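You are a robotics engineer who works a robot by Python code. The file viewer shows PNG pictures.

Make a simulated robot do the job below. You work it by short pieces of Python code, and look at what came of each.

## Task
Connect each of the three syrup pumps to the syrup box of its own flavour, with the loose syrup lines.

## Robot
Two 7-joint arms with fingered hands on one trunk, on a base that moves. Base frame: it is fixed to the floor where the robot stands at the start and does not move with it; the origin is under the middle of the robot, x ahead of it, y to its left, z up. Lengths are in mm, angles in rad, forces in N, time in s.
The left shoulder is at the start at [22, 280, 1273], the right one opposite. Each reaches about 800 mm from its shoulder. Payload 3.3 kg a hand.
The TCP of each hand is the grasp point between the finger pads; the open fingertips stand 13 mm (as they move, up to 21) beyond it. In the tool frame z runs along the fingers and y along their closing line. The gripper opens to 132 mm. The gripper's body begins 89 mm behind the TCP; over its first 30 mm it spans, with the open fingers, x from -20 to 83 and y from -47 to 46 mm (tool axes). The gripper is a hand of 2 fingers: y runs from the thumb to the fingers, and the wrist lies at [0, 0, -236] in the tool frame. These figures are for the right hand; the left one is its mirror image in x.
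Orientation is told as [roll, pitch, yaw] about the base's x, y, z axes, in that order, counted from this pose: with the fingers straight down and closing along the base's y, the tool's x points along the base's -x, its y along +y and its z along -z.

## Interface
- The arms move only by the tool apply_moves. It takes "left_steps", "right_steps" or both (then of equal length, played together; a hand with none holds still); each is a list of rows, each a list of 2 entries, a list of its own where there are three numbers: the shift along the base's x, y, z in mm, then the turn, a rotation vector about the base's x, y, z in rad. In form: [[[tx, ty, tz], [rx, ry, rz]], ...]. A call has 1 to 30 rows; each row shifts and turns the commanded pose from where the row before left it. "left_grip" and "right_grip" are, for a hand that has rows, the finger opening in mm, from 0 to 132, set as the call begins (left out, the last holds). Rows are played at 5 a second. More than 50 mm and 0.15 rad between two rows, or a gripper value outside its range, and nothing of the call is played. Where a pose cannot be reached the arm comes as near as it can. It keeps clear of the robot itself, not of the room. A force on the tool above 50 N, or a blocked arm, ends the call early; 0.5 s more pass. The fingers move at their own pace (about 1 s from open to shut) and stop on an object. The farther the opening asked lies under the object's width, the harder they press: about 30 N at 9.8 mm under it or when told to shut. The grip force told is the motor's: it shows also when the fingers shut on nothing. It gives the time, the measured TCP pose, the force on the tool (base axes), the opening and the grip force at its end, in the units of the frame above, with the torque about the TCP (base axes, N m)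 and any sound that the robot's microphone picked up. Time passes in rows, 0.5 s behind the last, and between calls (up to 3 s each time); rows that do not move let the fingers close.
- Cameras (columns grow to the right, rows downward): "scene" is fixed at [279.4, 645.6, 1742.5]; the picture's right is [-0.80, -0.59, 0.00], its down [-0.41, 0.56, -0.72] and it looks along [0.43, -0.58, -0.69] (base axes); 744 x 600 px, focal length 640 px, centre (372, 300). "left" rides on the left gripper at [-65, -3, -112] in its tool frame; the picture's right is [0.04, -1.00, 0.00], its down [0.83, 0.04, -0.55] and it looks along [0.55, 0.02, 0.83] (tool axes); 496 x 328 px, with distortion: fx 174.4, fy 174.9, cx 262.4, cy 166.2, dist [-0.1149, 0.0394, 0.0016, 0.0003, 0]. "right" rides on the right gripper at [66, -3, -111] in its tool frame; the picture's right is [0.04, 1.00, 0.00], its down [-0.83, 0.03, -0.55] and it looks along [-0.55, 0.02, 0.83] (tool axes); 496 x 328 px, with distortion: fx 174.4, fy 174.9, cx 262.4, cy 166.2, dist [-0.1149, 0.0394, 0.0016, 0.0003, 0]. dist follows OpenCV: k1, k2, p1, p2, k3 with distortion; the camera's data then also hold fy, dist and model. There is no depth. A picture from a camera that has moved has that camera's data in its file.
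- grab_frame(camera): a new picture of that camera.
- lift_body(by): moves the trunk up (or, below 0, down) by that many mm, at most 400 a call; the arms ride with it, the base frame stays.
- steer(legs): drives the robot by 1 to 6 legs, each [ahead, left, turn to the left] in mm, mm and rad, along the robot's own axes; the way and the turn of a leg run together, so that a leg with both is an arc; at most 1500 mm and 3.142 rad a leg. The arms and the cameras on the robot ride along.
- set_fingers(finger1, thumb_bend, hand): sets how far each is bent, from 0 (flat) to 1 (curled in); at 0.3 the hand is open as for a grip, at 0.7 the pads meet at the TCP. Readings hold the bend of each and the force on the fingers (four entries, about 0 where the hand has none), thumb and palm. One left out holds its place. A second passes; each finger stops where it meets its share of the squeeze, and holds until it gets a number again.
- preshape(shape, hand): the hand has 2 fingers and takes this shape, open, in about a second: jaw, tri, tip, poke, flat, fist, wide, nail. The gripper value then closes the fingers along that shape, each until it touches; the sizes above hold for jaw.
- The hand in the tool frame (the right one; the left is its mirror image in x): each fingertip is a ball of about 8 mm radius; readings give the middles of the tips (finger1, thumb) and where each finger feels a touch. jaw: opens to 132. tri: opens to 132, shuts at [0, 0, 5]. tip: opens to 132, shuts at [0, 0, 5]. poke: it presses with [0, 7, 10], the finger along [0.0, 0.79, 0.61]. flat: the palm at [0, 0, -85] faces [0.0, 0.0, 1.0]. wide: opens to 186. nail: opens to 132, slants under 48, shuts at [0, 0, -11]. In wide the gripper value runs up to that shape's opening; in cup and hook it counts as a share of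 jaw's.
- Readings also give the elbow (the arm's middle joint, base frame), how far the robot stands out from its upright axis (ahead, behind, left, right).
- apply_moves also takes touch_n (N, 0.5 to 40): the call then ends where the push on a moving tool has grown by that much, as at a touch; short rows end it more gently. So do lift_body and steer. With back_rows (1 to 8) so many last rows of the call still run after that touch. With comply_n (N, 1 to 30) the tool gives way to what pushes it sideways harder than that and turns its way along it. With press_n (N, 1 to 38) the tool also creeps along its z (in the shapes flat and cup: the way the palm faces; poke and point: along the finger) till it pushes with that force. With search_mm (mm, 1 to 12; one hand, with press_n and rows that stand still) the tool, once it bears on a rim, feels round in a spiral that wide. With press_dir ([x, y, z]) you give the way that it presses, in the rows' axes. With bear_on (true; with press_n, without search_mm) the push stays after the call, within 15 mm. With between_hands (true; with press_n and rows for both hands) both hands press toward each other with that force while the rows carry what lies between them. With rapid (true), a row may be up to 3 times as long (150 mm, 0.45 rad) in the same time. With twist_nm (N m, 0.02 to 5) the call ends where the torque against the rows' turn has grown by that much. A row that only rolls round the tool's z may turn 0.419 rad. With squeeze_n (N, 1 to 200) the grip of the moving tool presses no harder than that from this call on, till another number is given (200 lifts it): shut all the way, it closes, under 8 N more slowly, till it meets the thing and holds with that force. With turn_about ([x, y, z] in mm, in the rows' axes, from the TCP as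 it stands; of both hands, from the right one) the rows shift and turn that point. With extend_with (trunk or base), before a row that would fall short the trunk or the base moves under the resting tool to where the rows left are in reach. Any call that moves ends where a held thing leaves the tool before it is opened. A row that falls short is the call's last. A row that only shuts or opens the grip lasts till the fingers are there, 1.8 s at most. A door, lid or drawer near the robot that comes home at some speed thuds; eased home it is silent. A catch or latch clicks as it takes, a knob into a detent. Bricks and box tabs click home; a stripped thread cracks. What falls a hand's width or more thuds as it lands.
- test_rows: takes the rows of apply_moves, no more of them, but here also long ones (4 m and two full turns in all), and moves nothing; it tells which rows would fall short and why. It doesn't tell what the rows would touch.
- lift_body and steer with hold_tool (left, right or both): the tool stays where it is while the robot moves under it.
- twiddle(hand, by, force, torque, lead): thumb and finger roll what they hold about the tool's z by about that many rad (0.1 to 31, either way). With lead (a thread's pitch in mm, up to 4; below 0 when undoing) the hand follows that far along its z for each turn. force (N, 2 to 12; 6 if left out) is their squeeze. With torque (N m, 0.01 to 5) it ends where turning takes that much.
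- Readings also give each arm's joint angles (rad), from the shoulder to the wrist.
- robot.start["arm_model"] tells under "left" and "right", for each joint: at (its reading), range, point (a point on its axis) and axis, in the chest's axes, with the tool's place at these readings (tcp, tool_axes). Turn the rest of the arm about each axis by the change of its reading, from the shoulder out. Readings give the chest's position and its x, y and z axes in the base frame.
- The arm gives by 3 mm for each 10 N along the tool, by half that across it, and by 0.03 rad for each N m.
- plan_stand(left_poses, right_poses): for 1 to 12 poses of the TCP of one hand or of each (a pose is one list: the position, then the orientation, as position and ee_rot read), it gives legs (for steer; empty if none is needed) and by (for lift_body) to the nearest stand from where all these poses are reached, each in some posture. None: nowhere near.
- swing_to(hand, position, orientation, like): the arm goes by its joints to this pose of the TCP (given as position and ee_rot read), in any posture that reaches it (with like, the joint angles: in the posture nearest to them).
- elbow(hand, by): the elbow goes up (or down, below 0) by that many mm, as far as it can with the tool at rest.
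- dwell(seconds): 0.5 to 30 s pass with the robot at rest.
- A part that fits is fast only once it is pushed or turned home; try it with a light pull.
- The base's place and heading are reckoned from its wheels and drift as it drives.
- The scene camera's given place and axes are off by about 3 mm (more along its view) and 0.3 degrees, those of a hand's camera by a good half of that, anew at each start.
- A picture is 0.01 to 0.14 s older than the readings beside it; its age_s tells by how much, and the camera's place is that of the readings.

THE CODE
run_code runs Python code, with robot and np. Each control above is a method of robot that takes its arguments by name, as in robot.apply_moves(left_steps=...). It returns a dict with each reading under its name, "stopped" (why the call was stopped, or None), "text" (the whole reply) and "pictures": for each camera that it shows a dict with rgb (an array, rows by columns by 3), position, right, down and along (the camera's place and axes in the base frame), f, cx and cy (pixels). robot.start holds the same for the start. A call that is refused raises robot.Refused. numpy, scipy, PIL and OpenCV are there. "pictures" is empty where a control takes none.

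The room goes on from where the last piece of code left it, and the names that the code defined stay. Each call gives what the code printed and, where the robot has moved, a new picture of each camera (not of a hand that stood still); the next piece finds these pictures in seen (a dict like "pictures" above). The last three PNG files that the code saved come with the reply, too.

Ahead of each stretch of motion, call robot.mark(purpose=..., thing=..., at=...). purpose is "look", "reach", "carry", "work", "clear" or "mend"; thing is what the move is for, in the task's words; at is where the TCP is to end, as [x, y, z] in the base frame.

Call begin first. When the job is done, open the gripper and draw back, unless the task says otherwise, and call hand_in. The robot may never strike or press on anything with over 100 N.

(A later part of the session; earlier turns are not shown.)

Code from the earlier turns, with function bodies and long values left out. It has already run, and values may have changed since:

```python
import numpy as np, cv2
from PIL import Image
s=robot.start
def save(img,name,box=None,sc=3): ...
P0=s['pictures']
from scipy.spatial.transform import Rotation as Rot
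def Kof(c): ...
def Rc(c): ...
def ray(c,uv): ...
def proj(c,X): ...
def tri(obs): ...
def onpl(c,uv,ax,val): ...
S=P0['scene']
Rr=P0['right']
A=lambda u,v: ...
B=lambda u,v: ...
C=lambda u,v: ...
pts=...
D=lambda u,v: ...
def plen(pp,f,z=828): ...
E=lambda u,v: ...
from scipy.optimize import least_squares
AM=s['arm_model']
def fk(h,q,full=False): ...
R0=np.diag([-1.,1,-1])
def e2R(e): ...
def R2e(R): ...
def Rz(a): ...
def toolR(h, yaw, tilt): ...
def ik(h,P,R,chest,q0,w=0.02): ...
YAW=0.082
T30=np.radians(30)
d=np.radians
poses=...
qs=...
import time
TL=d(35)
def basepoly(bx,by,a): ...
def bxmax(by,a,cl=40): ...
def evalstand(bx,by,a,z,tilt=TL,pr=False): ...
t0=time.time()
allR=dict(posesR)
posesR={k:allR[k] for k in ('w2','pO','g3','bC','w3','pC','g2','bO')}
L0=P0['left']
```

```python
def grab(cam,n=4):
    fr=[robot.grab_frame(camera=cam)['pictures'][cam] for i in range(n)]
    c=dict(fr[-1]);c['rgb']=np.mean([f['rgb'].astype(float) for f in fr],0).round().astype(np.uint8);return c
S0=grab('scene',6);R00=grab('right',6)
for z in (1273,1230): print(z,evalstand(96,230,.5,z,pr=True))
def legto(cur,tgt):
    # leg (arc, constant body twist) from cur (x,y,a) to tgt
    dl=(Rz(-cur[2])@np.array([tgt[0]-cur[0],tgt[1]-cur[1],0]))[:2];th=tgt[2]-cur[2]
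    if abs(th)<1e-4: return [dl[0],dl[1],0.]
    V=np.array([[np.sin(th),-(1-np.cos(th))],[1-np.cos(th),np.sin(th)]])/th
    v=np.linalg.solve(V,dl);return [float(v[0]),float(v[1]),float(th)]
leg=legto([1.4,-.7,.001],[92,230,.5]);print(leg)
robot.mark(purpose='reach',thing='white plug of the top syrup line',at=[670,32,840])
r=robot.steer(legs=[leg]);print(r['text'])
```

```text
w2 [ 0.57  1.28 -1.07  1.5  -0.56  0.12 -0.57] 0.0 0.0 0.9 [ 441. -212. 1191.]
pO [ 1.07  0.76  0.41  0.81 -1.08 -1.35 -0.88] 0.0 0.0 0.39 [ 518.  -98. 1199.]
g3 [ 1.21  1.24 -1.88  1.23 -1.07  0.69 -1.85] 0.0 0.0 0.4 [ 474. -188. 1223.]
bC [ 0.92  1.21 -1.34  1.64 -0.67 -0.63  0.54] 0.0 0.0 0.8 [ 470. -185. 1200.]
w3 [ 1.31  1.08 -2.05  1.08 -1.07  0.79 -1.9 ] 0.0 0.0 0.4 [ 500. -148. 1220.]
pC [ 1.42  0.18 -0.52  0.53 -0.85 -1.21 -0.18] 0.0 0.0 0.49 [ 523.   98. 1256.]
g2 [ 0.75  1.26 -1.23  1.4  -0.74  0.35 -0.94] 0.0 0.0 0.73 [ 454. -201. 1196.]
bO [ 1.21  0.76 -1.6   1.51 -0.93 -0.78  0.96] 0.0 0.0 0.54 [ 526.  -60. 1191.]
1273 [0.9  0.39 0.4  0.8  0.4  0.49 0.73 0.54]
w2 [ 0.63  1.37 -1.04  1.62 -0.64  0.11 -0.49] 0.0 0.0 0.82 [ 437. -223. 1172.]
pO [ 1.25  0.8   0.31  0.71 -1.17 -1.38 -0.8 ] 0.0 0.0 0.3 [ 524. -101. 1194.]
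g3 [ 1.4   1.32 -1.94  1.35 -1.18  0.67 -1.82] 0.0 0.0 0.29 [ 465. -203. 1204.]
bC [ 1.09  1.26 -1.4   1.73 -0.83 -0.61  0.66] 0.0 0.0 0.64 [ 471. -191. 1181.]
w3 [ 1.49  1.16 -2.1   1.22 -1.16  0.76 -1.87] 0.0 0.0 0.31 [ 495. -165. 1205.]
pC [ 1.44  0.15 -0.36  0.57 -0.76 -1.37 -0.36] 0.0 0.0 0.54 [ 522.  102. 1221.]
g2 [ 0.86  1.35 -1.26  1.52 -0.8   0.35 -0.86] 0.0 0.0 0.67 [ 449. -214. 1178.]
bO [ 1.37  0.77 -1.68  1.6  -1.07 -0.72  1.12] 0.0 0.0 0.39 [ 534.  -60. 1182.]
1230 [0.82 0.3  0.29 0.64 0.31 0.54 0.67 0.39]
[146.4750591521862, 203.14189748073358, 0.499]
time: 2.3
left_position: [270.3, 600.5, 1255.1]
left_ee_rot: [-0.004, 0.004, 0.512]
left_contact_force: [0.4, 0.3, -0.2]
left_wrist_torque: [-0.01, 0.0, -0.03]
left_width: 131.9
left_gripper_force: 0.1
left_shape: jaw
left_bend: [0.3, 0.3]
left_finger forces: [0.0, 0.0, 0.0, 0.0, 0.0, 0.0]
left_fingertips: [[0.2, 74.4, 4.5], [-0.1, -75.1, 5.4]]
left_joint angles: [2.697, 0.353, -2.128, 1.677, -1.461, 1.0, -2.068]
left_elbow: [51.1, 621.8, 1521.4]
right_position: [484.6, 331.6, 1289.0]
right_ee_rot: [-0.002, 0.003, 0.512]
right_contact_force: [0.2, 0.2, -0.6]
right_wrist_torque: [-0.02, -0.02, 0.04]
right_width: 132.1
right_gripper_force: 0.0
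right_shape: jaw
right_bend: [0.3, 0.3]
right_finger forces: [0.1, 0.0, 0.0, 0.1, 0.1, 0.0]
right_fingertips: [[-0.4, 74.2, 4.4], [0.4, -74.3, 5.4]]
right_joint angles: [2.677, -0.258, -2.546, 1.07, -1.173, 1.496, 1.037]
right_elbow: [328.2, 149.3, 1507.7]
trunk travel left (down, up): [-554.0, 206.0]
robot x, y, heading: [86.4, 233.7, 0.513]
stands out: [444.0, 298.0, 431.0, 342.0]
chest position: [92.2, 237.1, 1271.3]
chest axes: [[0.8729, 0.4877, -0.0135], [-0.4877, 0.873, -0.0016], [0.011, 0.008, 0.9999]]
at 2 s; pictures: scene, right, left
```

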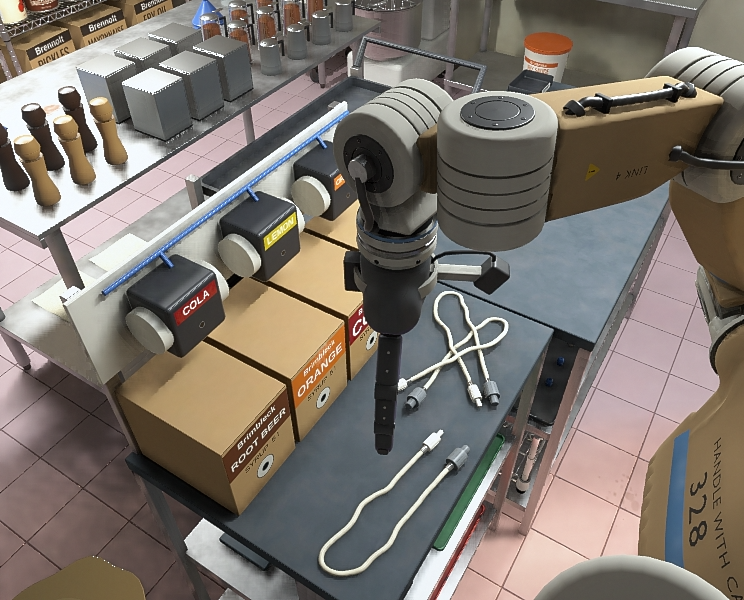

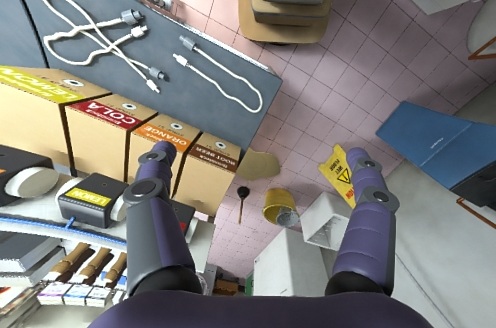

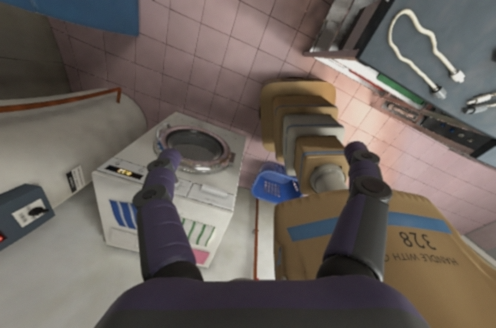

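```python
from scipy.spatial.transform import Slerp
from scipy.interpolate import CubicSpline,PchipInterpolator
ST={'r':r}
R01=grab('right',4)
def pose(h='right'):
    r=ST['r'];return np.array(r[h+'_position'],float),e2R(r[h+'_ee_rot'])
CMD={}
def cur(h): return CMD[h] if h in CMD else pose(h)
def mkrows(start,wps,step=35.,astep=0.11,ease=True):
    Ps=np.array([start[0]]+[w[0] for w in wps],float);Rs=Rot.from_matrix([start[1]]+[w[1] for w in wps])
    seg=np.array([max(np.linalg.norm(Ps[i+1]-Ps[i])/step,(Rs[i+1]*Rs[i].inv()).magnitude()/astep,1e-3) for i in range(len(wps))])
    t=np.r_[0,np.cumsum(seg)];T=t[-1]
    f=PchipInterpolator(t,Ps) if len(wps)>1 else (lambda u:Ps[0]+np.outer(u/T,Ps[1]-Ps[0]))
    sl=Slerp(t,Rs)
    n=max(1,int(np.ceil(T))+(1 if ease and T>2 else 0))
    while True:
        w=np.ones(n)
        if ease and n>3: w[0]=.55;w[-1]=.45
        u=np.r_[0,np.cumsum(w)];u=np.clip(u/u[-1]*T,0,T)
        P=f(u);Q=sl(u)
        rows=[[(P[i+1]-P[i]).tolist(),(Q[i+1]*Q[i].inv()).as_rotvec().tolist()] for i in range(n)]
        if max(np.linalg.norm(x[0]) for x in rows)<49 and max(np.linalg.norm(x[1]) for x in rows)<.148: return rows
        n+=1
def show(r,h='right'):
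    print('t',r['time'],'stopped:',r['stopped'])
    for k in ('position','ee_rot','contact_force','wrist_torque','width','gripper_force','fingertips','finger forces','joint angles','elbow'): print('  ',k,r[h+'_'+k],end=';')
    print()
    for l in r['text'].split('\n'):
        if not l.startswith(('left_','right_','time','trunk travel','robot x','stands','chest')): print('  >',l)
def go(h,wps,grip=None,step=35.,astep=.11,hold=0,ease=True,**kw):
    rows=mkrows(cur(h),wps,step,astep,ease)+[[[0,0,0],[0,0,0]]]*hold
    a={h+'_steps':rows}
    if grip is not None:a[h+'_grip']=grip
    r=robot.apply_moves(**a,**kw);ST['r']=r
    CMD[h]=(np.array(wps[-1][0],float),wps[-1][1])
    if r['stopped'] or np.linalg.norm(pose(h)[0]-CMD[h][0])>6: CMD.pop(h)
    show(r,h);return r
def test(h,wps,step=35.,astep=.11):
    print(robot.test_rows(**{h+'_steps':mkrows(cur(h),wps,step,astep)})['text'])
Rw2=toolR('right',d(65),TL)
Pw2=np.array([668,34,838.]);pre=Pw2-95*Rw2[:,2]
print(pre,R2e(Rw2))
test('right',[(pre,Rw2)])
test('right',[(pre,Rw2),(Pw2,Rw2),(np.array([690,-40,1020.]),toolR('right',d(30),TL)),(np.array([800,-110,1085.]),toolR('right',YAW,TL)),(np.array([880,-106,1085.]),toolR('right',YAW,TL))],step=45,astep=.14)
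save(R01['rgb'],'a.png',(0,0,290,240),4)
```

```text
[644.97 -15.38 915.82] [ 0.   -0.61  1.13]
every row is in reach
right fingertips at the last pose, as now bent (base frame): [[578.0, 15.0, 912.0], [712.0, -48.0, 912.0]]
Traceback (most recent call last):
  File "code9", line 45, in <module>
    test('right',[(pre,Rw2),(Pw2,Rw2),(np.array([690,-40,1020.]),toolR('right',d(30),TL)),(np.array([800,-110,1085.]),toolR('right',YAW,TL)),(np.array([880,-106,1085.]),toolR('right',YAW,TL))],step=45,astep=.14)
    ~~~~^^^^^^^^^^^^^^^^^^^^^^^^^^^^^^^^^^^^^^^^^^^^^^^^^^^^^^^^^^^^^^^^^^^^^^^^^^^^^^^^^^^^^^^^^^^^^^^^^^^^^^^^^^^^^^^^^^^^^^^^^^^^^^^^^^^^^^^^^^^^^^^^^^^^^^^^^^^^^^^^^^^^^^^^^^^^^^^^^^^^^^^^^^^^^^^^^^^^^^^^^^^
  File "code9", line 40, in test
    print(robot.test_rows(**{h+'_steps':mkrows(cur(h),wps,step,astep)})['text'])
          ~~~~~~~~~~~~~~~^^^^^^^^^^^^^^^^^^^^^^^^^^^^^^^^^^^^^^^^^^^^^^
Refused: the rows must be a list of 1 to 30 entries
at 2 s; pictures: scene
```

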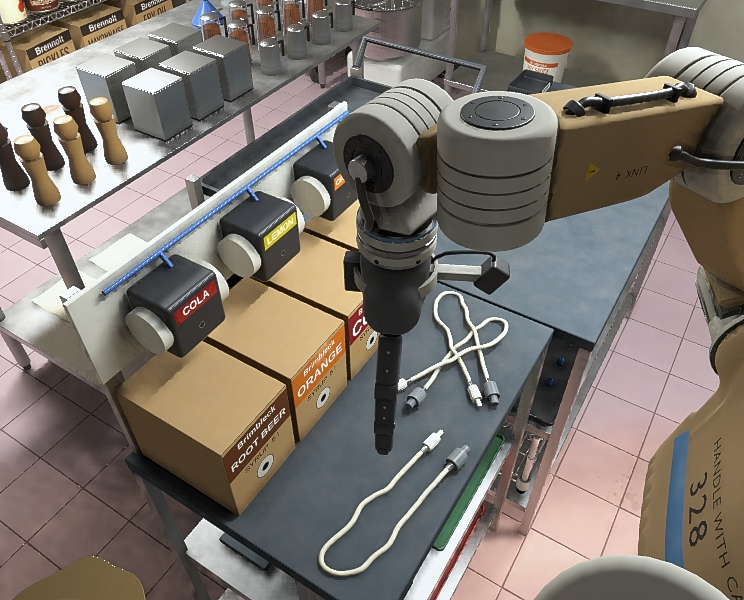

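```python
def test(h,wps):
    P,R=cur(h);rows=[]
    for p,Q in wps:
        rows.append([(np.array(p,float)-P).tolist(),Rot.from_matrix(Q@R.T).as_rotvec().tolist()]);P,R=np.array(p,float),Q
    print(robot.test_rows(**{h+'_steps':rows})['text'])
test('right',[(pre,Rw2),(Pw2,Rw2),(np.array([690,-40,1020.]),toolR('right',d(30),TL)),(np.array([800,-110,1085.]),toolR('right',YAW,TL)),(np.array([880,-106,1085.]),toolR('right',YAW,TL))])
save(R01['rgb'],'a.png',(0,0,290,240),4)
```

```text
every row is in reach
right fingertips at the last pose, as now bent (base frame): [[877.0, -36.0, 1081.0], [888.0, -183.0, 1081.0]]
at 2 s; pictures: scene, a.png
```

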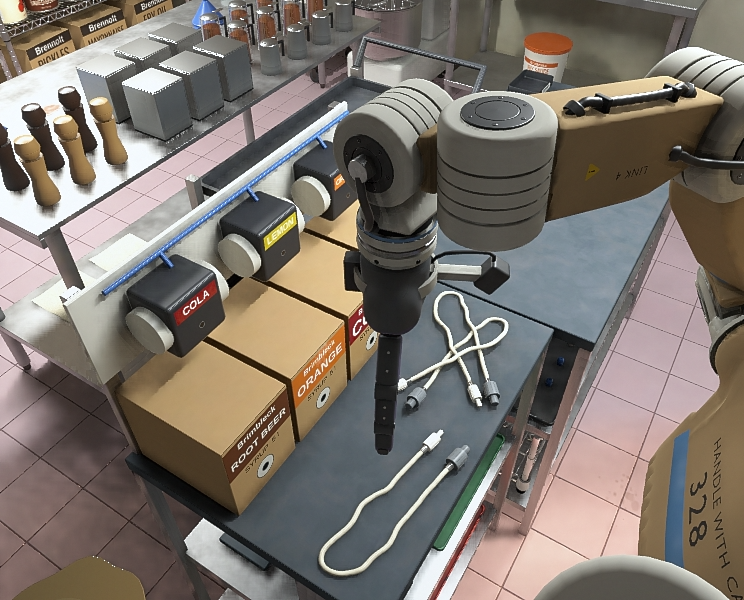

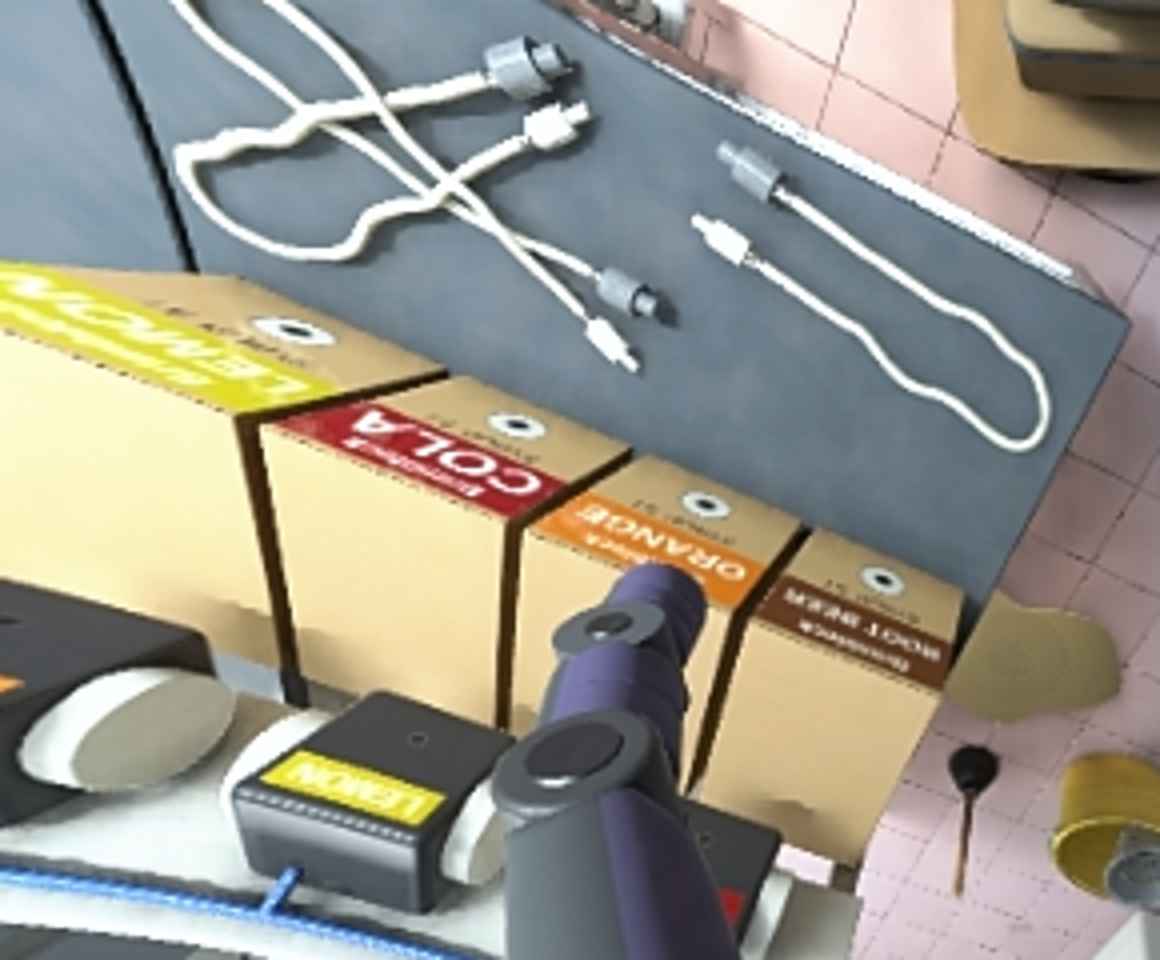

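```python
F=lambda u,v:(u/4-.5,v/4-.5)
p2={'box lemon':F(293,330),'box cola':F(518,425),'box orange':F(706,505),'pump lemon':F(417,739),'w2 body':F(608,341),'g2 body':F(622,290),'w1 body':F(726,241),'pump orange':F(8,621)}
for k,uv in p2.items():
    print(k,*tri([(Rr,pts[k][1]),(R01,uv)]),'|',*tri([(S,pts[k][0]),(Rr,pts[k][1])]),'|',*tri([(S,pts[k][0]),(R01,uv)]))
robot.mark(purpose='reach',thing='white plug of the top syrup line',at=[668,34,838])
r=go('right',[(np.array([590,90,1060.]),toolR('right',d(52),d(24))),(pre,Rw2)],grip=36,step=42,astep=.12)
```

```text
box lemon [ 765.76 -157.78  865.96] [2.79 2.79] | [ 771.   -158.61  860.68] [3.57 3.57] | [ 796.94 -197.3   821.85] [0.24 0.24]
box cola [753.89  -0.83 864.08] [2.2 2.2] | [756.31  -1.14 864.48] [4.4 4.4] | [760.92  -5.16 860.7 ] [2.17 2.17]
box orange [741.84 154.95 862.89] [2.11 2.11] | [744.1  154.98 863.25] [4.15 4.15] | [746.73 153.56 862.65] [2.05 2.05]
pump lemon [ 869.79   87.19 1076.87] [2.44 2.44] | [ 870.98   86.87 1076.66] [3.01 3.01] | [ 873.32   85.58 1077.76] [0.5 0.5]
w2 body [666.07  36.51 834.63] [2.53 2.53] | [667.34  36.46 835.23] [3.92 3.92] | [668.78  36.88 838.11] [1.4 1.4]
g2 body [623.78  38.58 838.72] [1.35 1.35] | [627.76  39.2  836.74] [3.96 3.96] | [629.33  36.76 835.59] [2.93 2.93]
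w1 body [552.74  97.69 836.85] [2.34 2.34] | [556.08  99.09 834.31] [4.47 4.47] | [558.5   96.38 833.11] [2.69 2.69]
pump orange [ 883.73 -102.17 1076.81] [3.05 3.05] | [ 886.57 -103.01 1075.7 ] [3.71 3.71] | [ 891.78 -108.31 1074.93] [0.13 0.13]
t 6.2 stopped: None
   position [644.1, -17.9, 916.8];   ee_rot [0.001, -0.611, 1.129];   contact_force [0.1, 0.3, -0.4];   wrist_torque [0.01, 0.0, 0.0];   width 36.2;   gripper_force 0.1;   fingertips [[0.2, 25.8, 4.9], [0.4, -26.1, 4.6]];   finger forces [0.0, 0.0, 0.2, 0.1, 0.1, 0.1];   joint angles [2.025, 1.623, -2.442, 1.728, -0.618, 0.215, -0.49];   elbow [395.2, -251.3, 1254.3];
  > right joints allow a turn about the tool's z of: [3.491, -2.443]
at 6 s; pictures: scene, right, left
```

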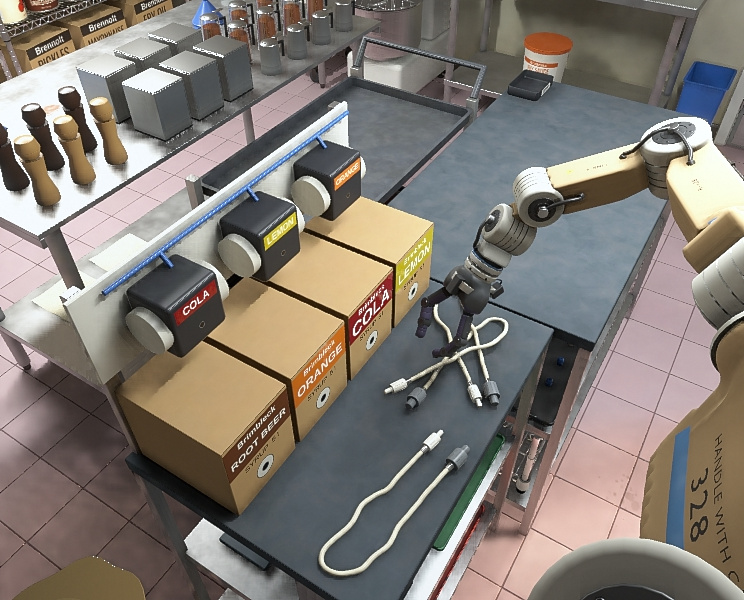

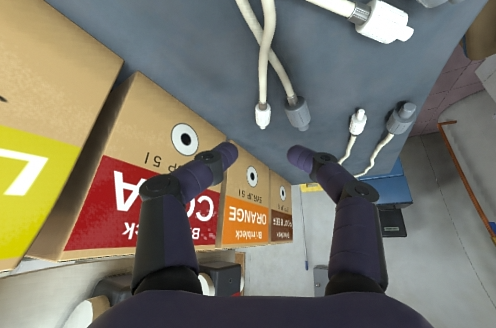

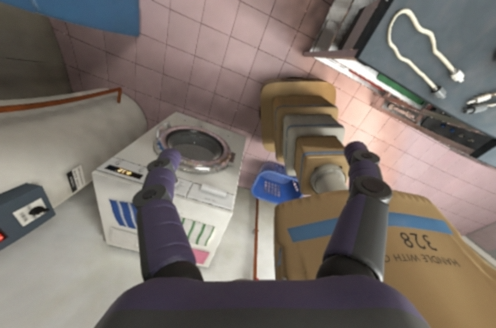

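```python
R02=grab('right',4);S2=grab('scene',4)
save(R02['rgb'],'a.png',(160,50,340,200),6)
save(R02['rgb'],'b.png',(320,0,440,160),6)
save(S2['rgb'],'c.png',(370,250,520,420),6)
print({k:v for k,v in R02.items() if k!='rgb'})
```

```text
{'position': array([ 595.4, -126.2,  969.2]), 'right': array([-0.92,  0.4 , -0.02]), 'down': array([0.13, 0.35, 0.93]), 'along': array([ 0.38,  0.85, -0.37]), 'f': 174.4, 'cx': 262.4, 'cy': 166.2, 'fy': 174.9, 'dist': array([-0.11,  0.04,  0.  ,  0.  ,  0.  ]), 'model': 'radial', 'age_s': 0.033}
at 6 s; pictures: a.png, b.png, c.png
```

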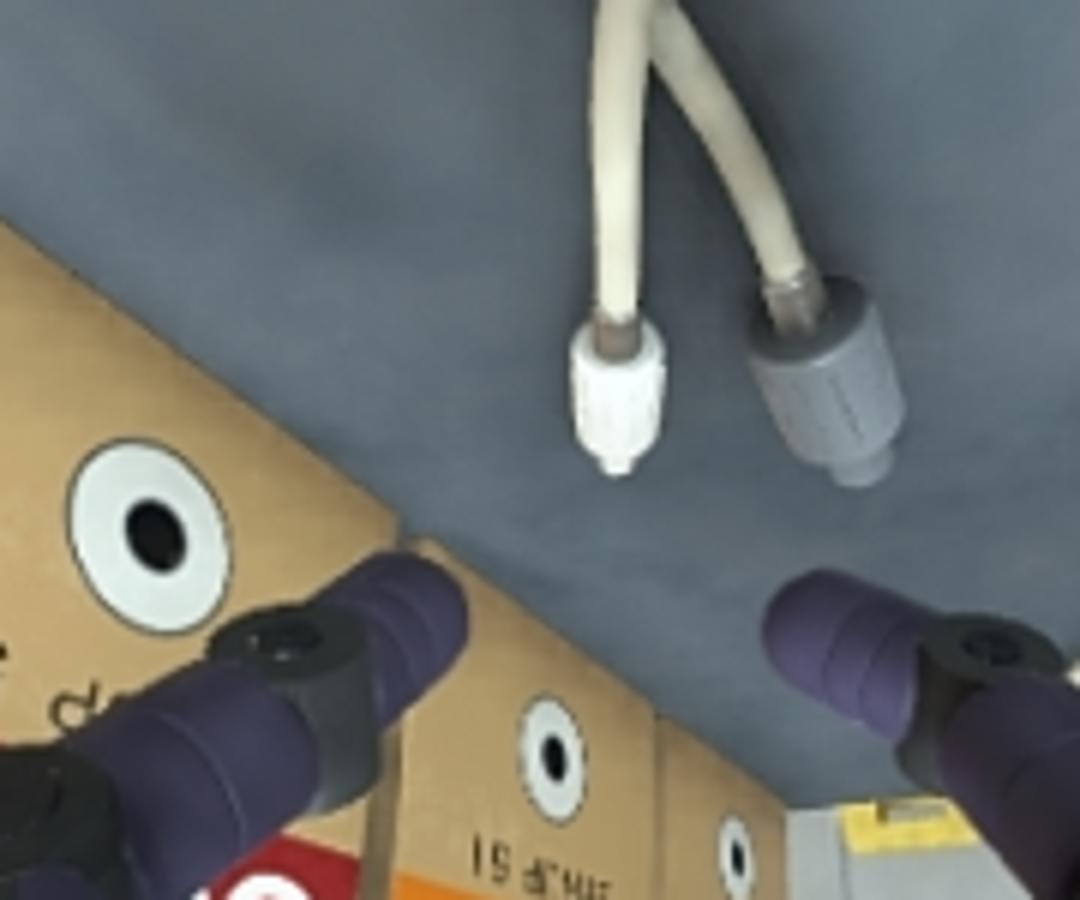

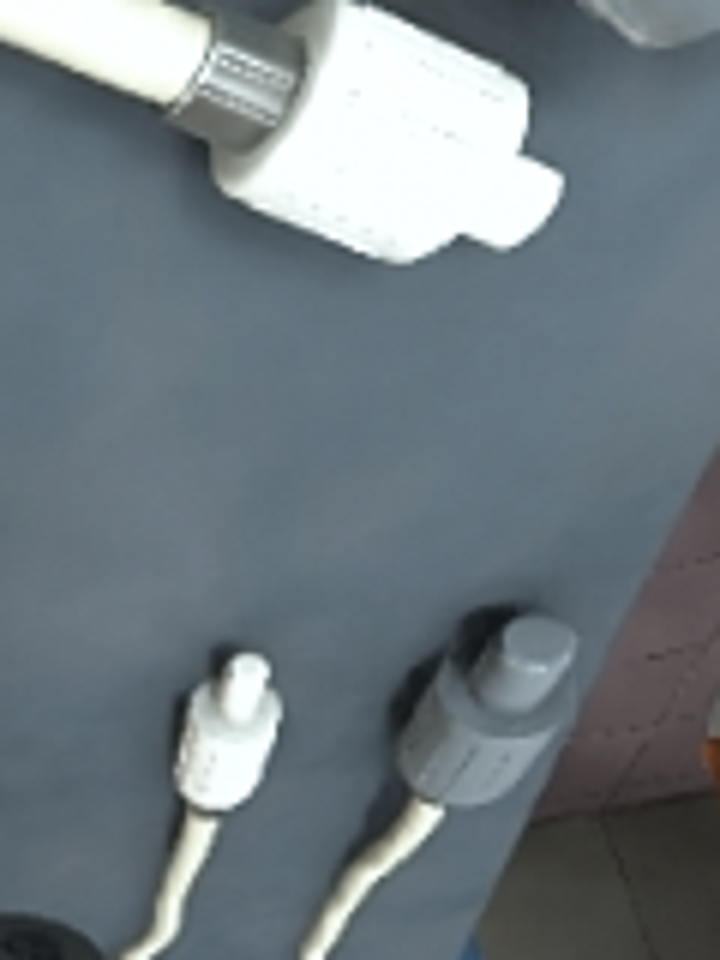

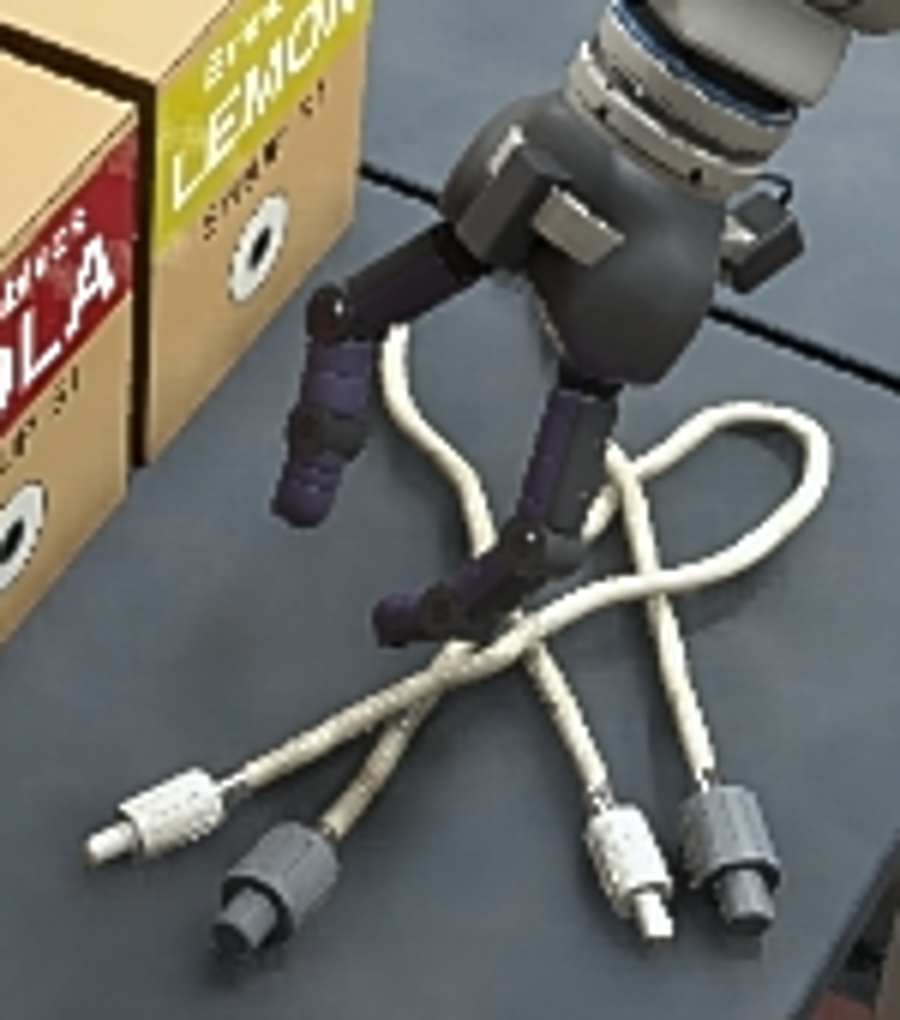

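```python
def over(c,name,box,sc,lines=(),ptsl=()):
    im=np.array(Image.fromarray(c['rgb']).crop(box).resize((int((box[2]-box[0])*sc),int((box[3]-box[1])*sc)),Image.BICUBIC))
    T=lambda X:((proj(c,X)+.5-box[:2])*sc)
    for L in lines: cv2.polylines(im,[(T(L)*16).round().astype(np.int32)],False,(255,0,0),1,cv2.LINE_AA,4)
    for p in ptsl: cv2.drawMarker(im,tuple(T(p)[0].round().astype(int).tolist()),(0,255,0),cv2.MARKER_CROSS,12,1)
    Image.fromarray(im).save(name)
def circ(c,n,r,N=40):
    n=np.array(n,float);n/=np.linalg.norm(n);a=np.cross(n,[0,0,1.]);a=a/np.linalg.norm(a) if np.linalg.norm(a)>1e-6 else np.array([1.,0,0]);b=np.cross(n,a)
    t=np.linspace(0,2*np.pi,N+1);return np.array(c)+r*(np.outer(np.cos(t),a)+np.outer(np.sin(t),b))
def dirv(y,p=0): return np.array([np.cos(y)*np.cos(p),np.sin(y)*np.cos(p),np.sin(p)])
DIM={'w':dict(rb=9,lb=27,rn=4,ln=15),'g':dict(rb=13,lb=27,rn=6.5,ln=15)}
def plugl(k,rear,u):
    D_=DIM[k];rear=np.array(rear,float)
    return [circ(rear,u,D_['rb']),circ(rear+u*D_['lb'],u,D_['rb']),circ(rear+u*D_['lb'],u,D_['rn']),circ(rear+u*(D_['lb']+D_['ln']),u,D_['rn'])]
G=lambda u,v:(160+u/6-.5,50+v/6-.5)
H=lambda u,v:(320+u/6-.5,v/6-.5)
I=lambda u,v:(370+u/6-.5,250+v/6-.5)
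P,R=pose()
def intool(c,P,R):
    q=dict(c);q['position']=R.T@(np.array(c['position'])-P)
    for k in ('right','down','along'): q[k]=R.T@np.array(c[k])
    return q
CT=intool(R02,P,R);print(CT['position'],CT['right'],CT['down'],CT['along'])
for n,uv in dict(tipT=G(410,615),tipF=G(822,628)).items(): print(n,onpl(CT,uv,0,0))
for n,uv in dict(kT=G(290,635),kF=G(995,648),mT=(158,184),mF=(362,190)).items(): print(n,onpl(CT,uv,0,10))
for k,uv in {'box cola':G(156,536),'box orange':G(554,758)}.items():
    print(k,*tri([(R02,uv),(R01,p2[k])]),'|',*tri([(R02,uv),(Rr,pts[k][1])]),'|',*tri([(R02,uv),(S,pts[k][0])]))
print('w2 rear',*tri([(R02,G(617,352)),(R01,F(593,323))]),*tri([(R02,G(617,352)),(S2,I(208,797))]))
print('g2 rear',*tri([(R02,G(804,318)),(R01,F(605,282))]),*tri([(R02,G(804,318)),(S2,I(302,848))]))
print('w2 tip',*tri([(R02,G(617,458)),(R01,F(635,367))]),*tri([(R02,G(617,458)),(S2,I(92,851))]))
print('g2 tip',*tri([(R02,G(862,465)),(R01,F(655,306))]),*tri([(R02,G(862,465)),(S2,I(232,935))]))
print('box corner',*tri([(R02,G(402,520)),(R01,F(630,447))]))
sph=lambda c,cen,r:circ(cen,np.array(cen)-c['position'],r)
tips=[P+R@np.array(t) for t in ST['r']['right_fingertips']]
over(R02,'a.png',(160,50,340,200),6,[sph(R02,t,8) for t in tips]+plugl('w',(662,22,833),dirv(d(65)))+plugl('g',(627,24,837),dirv(d(88))))
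```

```text
[  67.18   -2.17 -111.03] [ 0.04  1.   -0.  ] [-0.83  0.03 -0.55] [-0.55  0.02  0.83]
tipT [  0.   -26.67   9.44]
tipF [ 0.   27.93  9.96]
kT [ 10.   -35.24 -13.74]
kF [ 10.    42.77 -10.99]
mT [ 10.   -53.51 -44.15]
mF [ 10.    52.96 -43.73]
box cola [754.23  -0.25 865.83] [1.03 1.03] | [750.14  -1.59 866.56] [0.9 0.9] | [756.9    0.02 866.37] [3.13 3.13]
box orange [742.08 155.09 864.78] [0.92 0.92] | [739.65 154.17 864.21] [1.16 1.16] | [744.27 155.76 865.49] [2.94 2.94]
w2 rear [662.17  20.72 832.91] [0.05 0.05] [665.25  22.6  832.09] [2.36 2.36]
g2 rear [626.67  23.09 834.58] [0.88 0.88] [629.32  23.7  835.1 ] [3.6 3.6]
w2 tip [678.99  58.09 829.66] [0.61 0.61] [681.65  58.99 829.95] [3.06 3.06]
g2 tip [623.55  64.38 840.39] [0.46 0.46] [626.86  65.89 840.58] [2.83 2.83]
box corner [747.76  69.8  824.78] [1.69 1.69]
at 6 s; pictures: a.png
```

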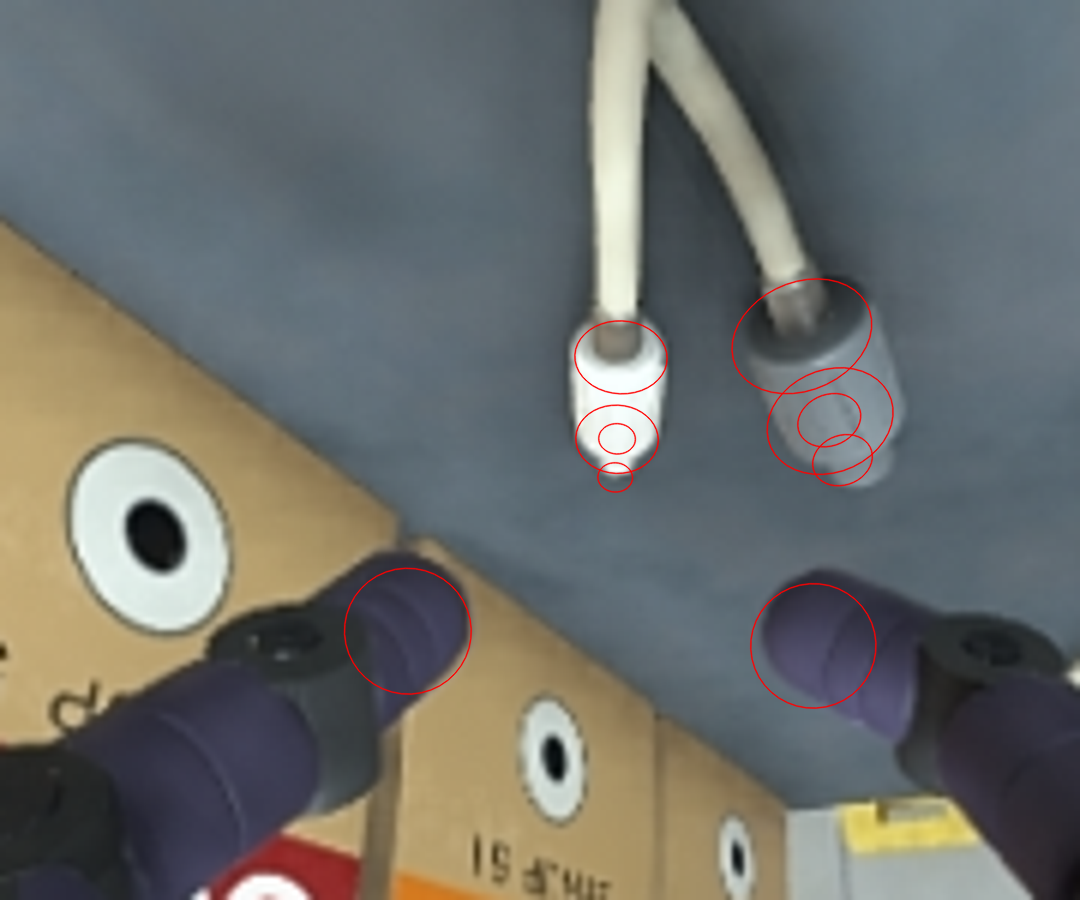

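```python
def tcp_for(tipmid,R): return np.array(tipmid,float)-5*R[:,2]
def tipmid(h='right'):
    P,R=pose(h);return P+R@np.mean(ST['r'][h+'_fingertips'],0)
Rn=toolR('right',d(50),TL)
robot.mark(purpose='reach',thing='white plug of the top syrup line',at=tcp_for([676.5,52.5,832],Rn).tolist())
r=go('right',[(tcp_for([672,42,872],Rn),Rn),(tcp_for([676.5,52.5,843],Rn),Rn)],grip=20,step=25)
R03=grab('right',3);P,R=pose();print(tipmid())
tips=[P+R@np.array(t) for t in ST['r']['right_fingertips']]
over(R03,'a.png',(180,70,360,220),6,[sph(R03,t,8) for t in tips]+plugl('w',(662.2,20.7,832.5),dirv(d(65.7),d(-3))))
```

```text
t 8.5 stopped: None
   position [674.4, 47.5, 847.1];   ee_rot [0.01, -0.607, 0.871];   contact_force [0.3, 0.1, 0.1];   wrist_torque [-0.01, 0.01, 0.02];   width 19.7;   gripper_force 0.0;   fingertips [[-0.8, 18.7, 4.9], [-0.5, -17.8, 5.5]];   finger forces [0.0, 0.1, 0.1, 0.0, 0.0, 0.0];   joint angles [1.44, 1.297, -2.203, 1.684, -0.197, -0.084, -0.075];   elbow [459.2, -197.6, 1238.3];
  > right joints allow a turn about the tool's z of: [3.142, -2.967]
[676.27  50.5  843.2 ]
at 9 s; pictures: scene, right, a.png
```

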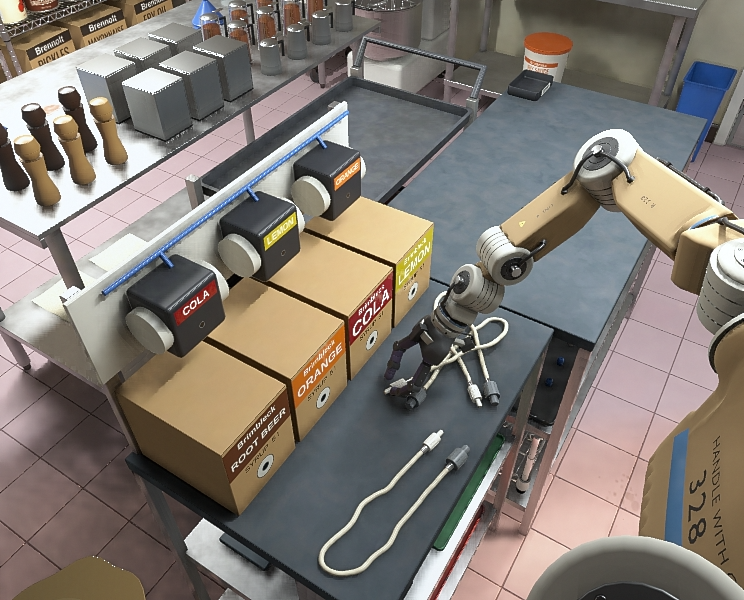

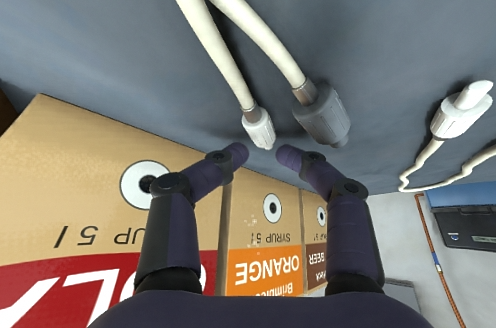

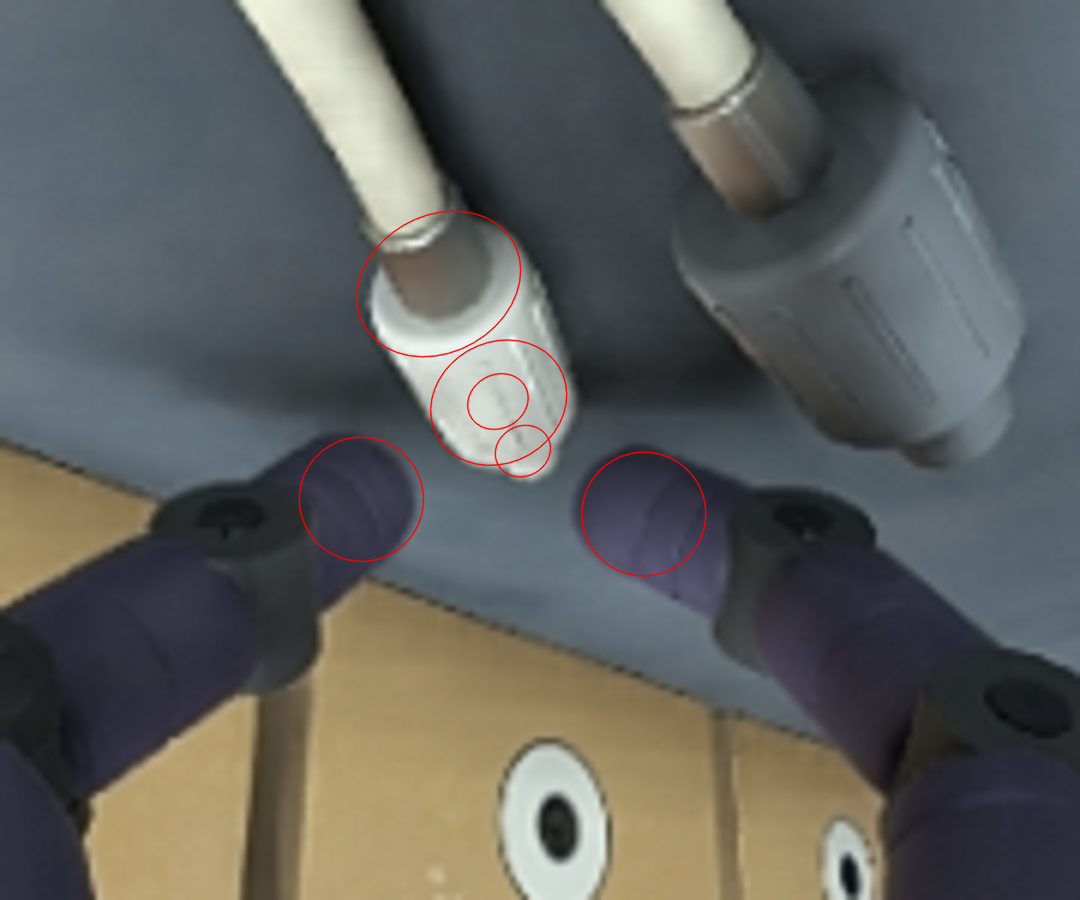

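```python
def cur(h): return pose(h)
r=go('right',[(tcp_for([677.3,54.5,834],Rn),Rn),(tcp_for([677.3,54.5,827],Rn),Rn)],step=3,ease=False,touch_n=2.5)
R04=grab('right',3);P,R=pose();print(tipmid())
tips=[P+R@np.array(t) for t in ST['r']['right_fingertips']]
over(R04,'a.png',(180,70,360,220),6,[sph(R04,t,8) for t in tips]+plugl('w',(662.2,20.7,832.5),dirv(d(65.7),d(-3))))
```

```text
t 10.4 stopped: stopped in row 6 (right hand): the force on the tool changed by as much as was asked; the commanded pose now lies on the row's line, as far along as the tool got
   position [675.1, 50.5, 834.1];   ee_rot [-0.003, -0.614, 0.869];   contact_force [0.3, 0.6, 0.7];   wrist_torque [0.0, -0.02, 0.01];   width 19.8;   gripper_force 0.0;   fingertips [[-0.8, 18.7, 4.9], [-0.5, -17.8, 5.5]];   finger forces [0.0, 0.0, 0.1, 0.0, 0.7, 0.0];   joint angles [1.332, 1.269, -2.126, 1.658, -0.162, -0.113, -0.084];   elbow [463.6, -185.7, 1226.5];
  > right joints allow a turn about the tool's z of: [3.142, -2.967]
  > stopped in row 6 (right hand): the force on the tool changed by as much as was asked; the commanded pose now lies on the row's line, as far along as the tool got
[677.05  53.47 830.22]
at 10 s; pictures: scene, right, a.png
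```

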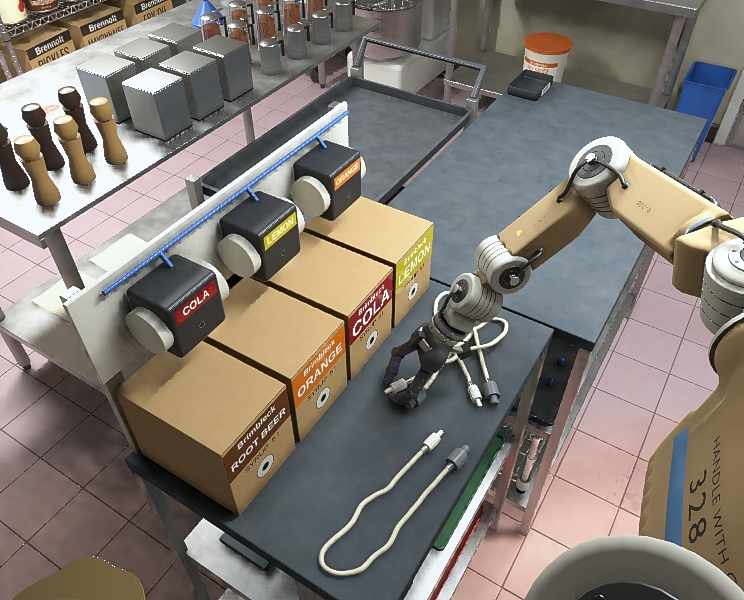

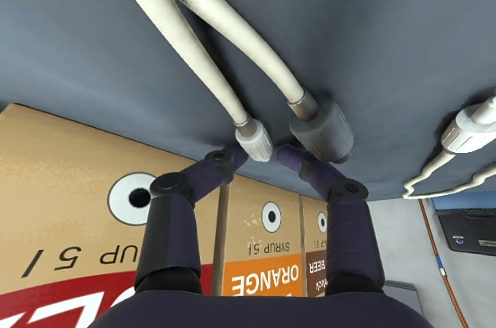

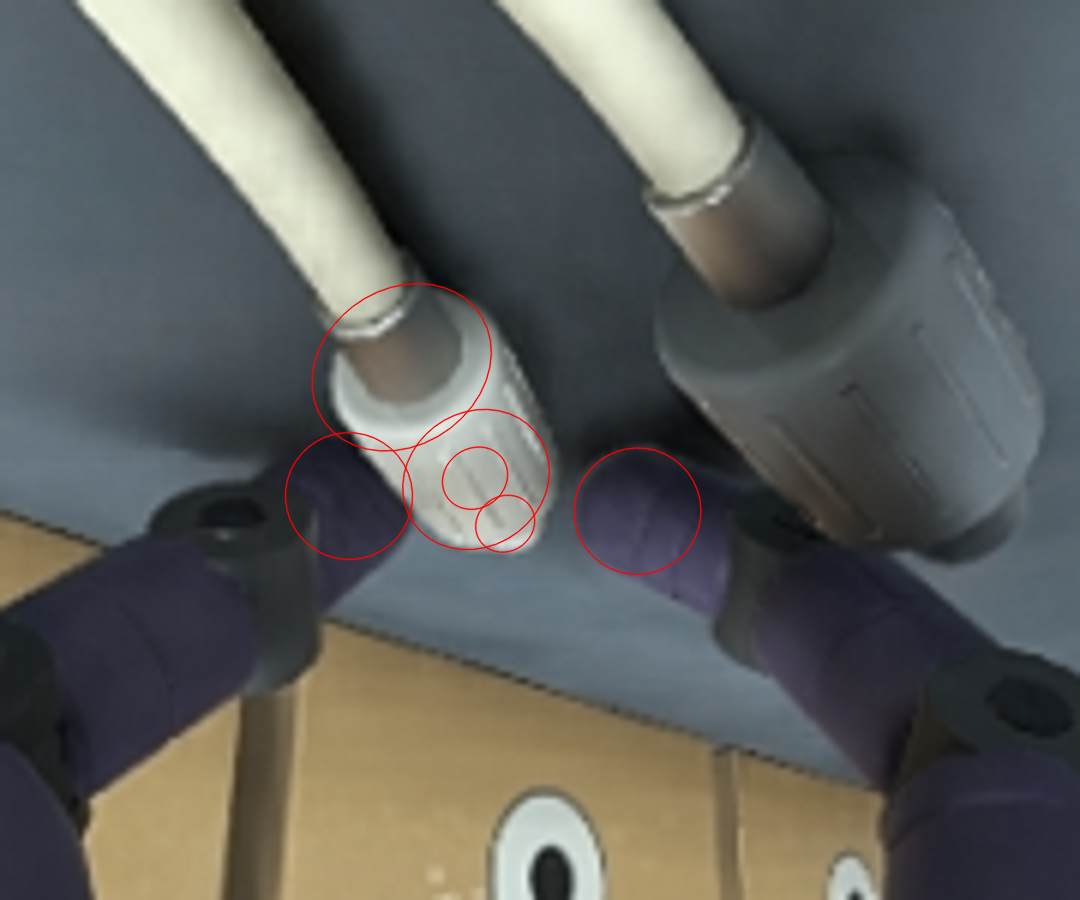

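```python
def rel(h,rows,grip=None,**kw):
    a={h+'_steps':[[list(map(float,x[0])),list(map(float,x[1]))] for x in rows]}
    if grip is not None:a[h+'_grip']=grip
    r=robot.apply_moves(**a,**kw);ST['r']=r;show(r,h);return r
Z=[0,0,0]
robot.mark(purpose='work',thing='white plug of the top syrup line: draw it clear of the grey plug',at=[696,70,835])
r=rel('right',[([0,0,.9],Z),(Z,Z),(Z,Z)],grip=0,squeeze_n=10)
if 4<r['right_width']<14:
    r=rel('right',[([5,5,.3],Z),([8,7.5,0],Z),([8,7.5,0],Z)])
R05=grab('right',3);P,R=pose();print(tipmid());S5=grab('scene',3)
save(R05['rgb'],'a.png',(180,70,360,220),6);save(S5['rgb'],'b.png',(350,290,520,430),6)
```

```text
t 11.8 stopped: None
   position [674.8, 51.6, 835.1];   ee_rot [-0.003, -0.614, 0.869];   contact_force [0.1, -0.2, 1.2];   wrist_torque [0.03, -0.02, 0.0];   width 9.4;   gripper_force 5.6;   fingertips [[0.2, 10.5, 3.8], [-0.1, -10.1, 3.7]];   finger forces [2.2, 0.1, 0.1, 0.0, 2.4, 0.1];   joint angles [1.333, 1.269, -2.124, 1.66, -0.166, -0.113, -0.082];   elbow [463.6, -185.7, 1226.5];
  > right joints allow a turn about the tool's z of: [3.142, -2.967]
t 12.8 stopped: None
   position [695.2, 72.3, 836.5];   ee_rot [-0.001, -0.614, 0.869];   contact_force [0.2, -0.3, -0.2];   wrist_torque [0.02, -0.01, 0.02];   width 5.9;   gripper_force 7.1;   fingertips [[-0.4, 9.0, 4.0], [0.3, -9.2, 5.2]];   finger forces [4.3, 0.0, 0.0, 0.0, 4.6, 0.0];   joint angles [1.337, 1.189, -2.094, 1.576, -0.202, -0.091, -0.042];   elbow [481.4, -170.4, 1227.1];
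  > right joints allow a turn about the tool's z of: [3.142, -2.967]
[697.02  74.29 832.77]
at 13 s; pictures: scene, right, a.png, b.png
```

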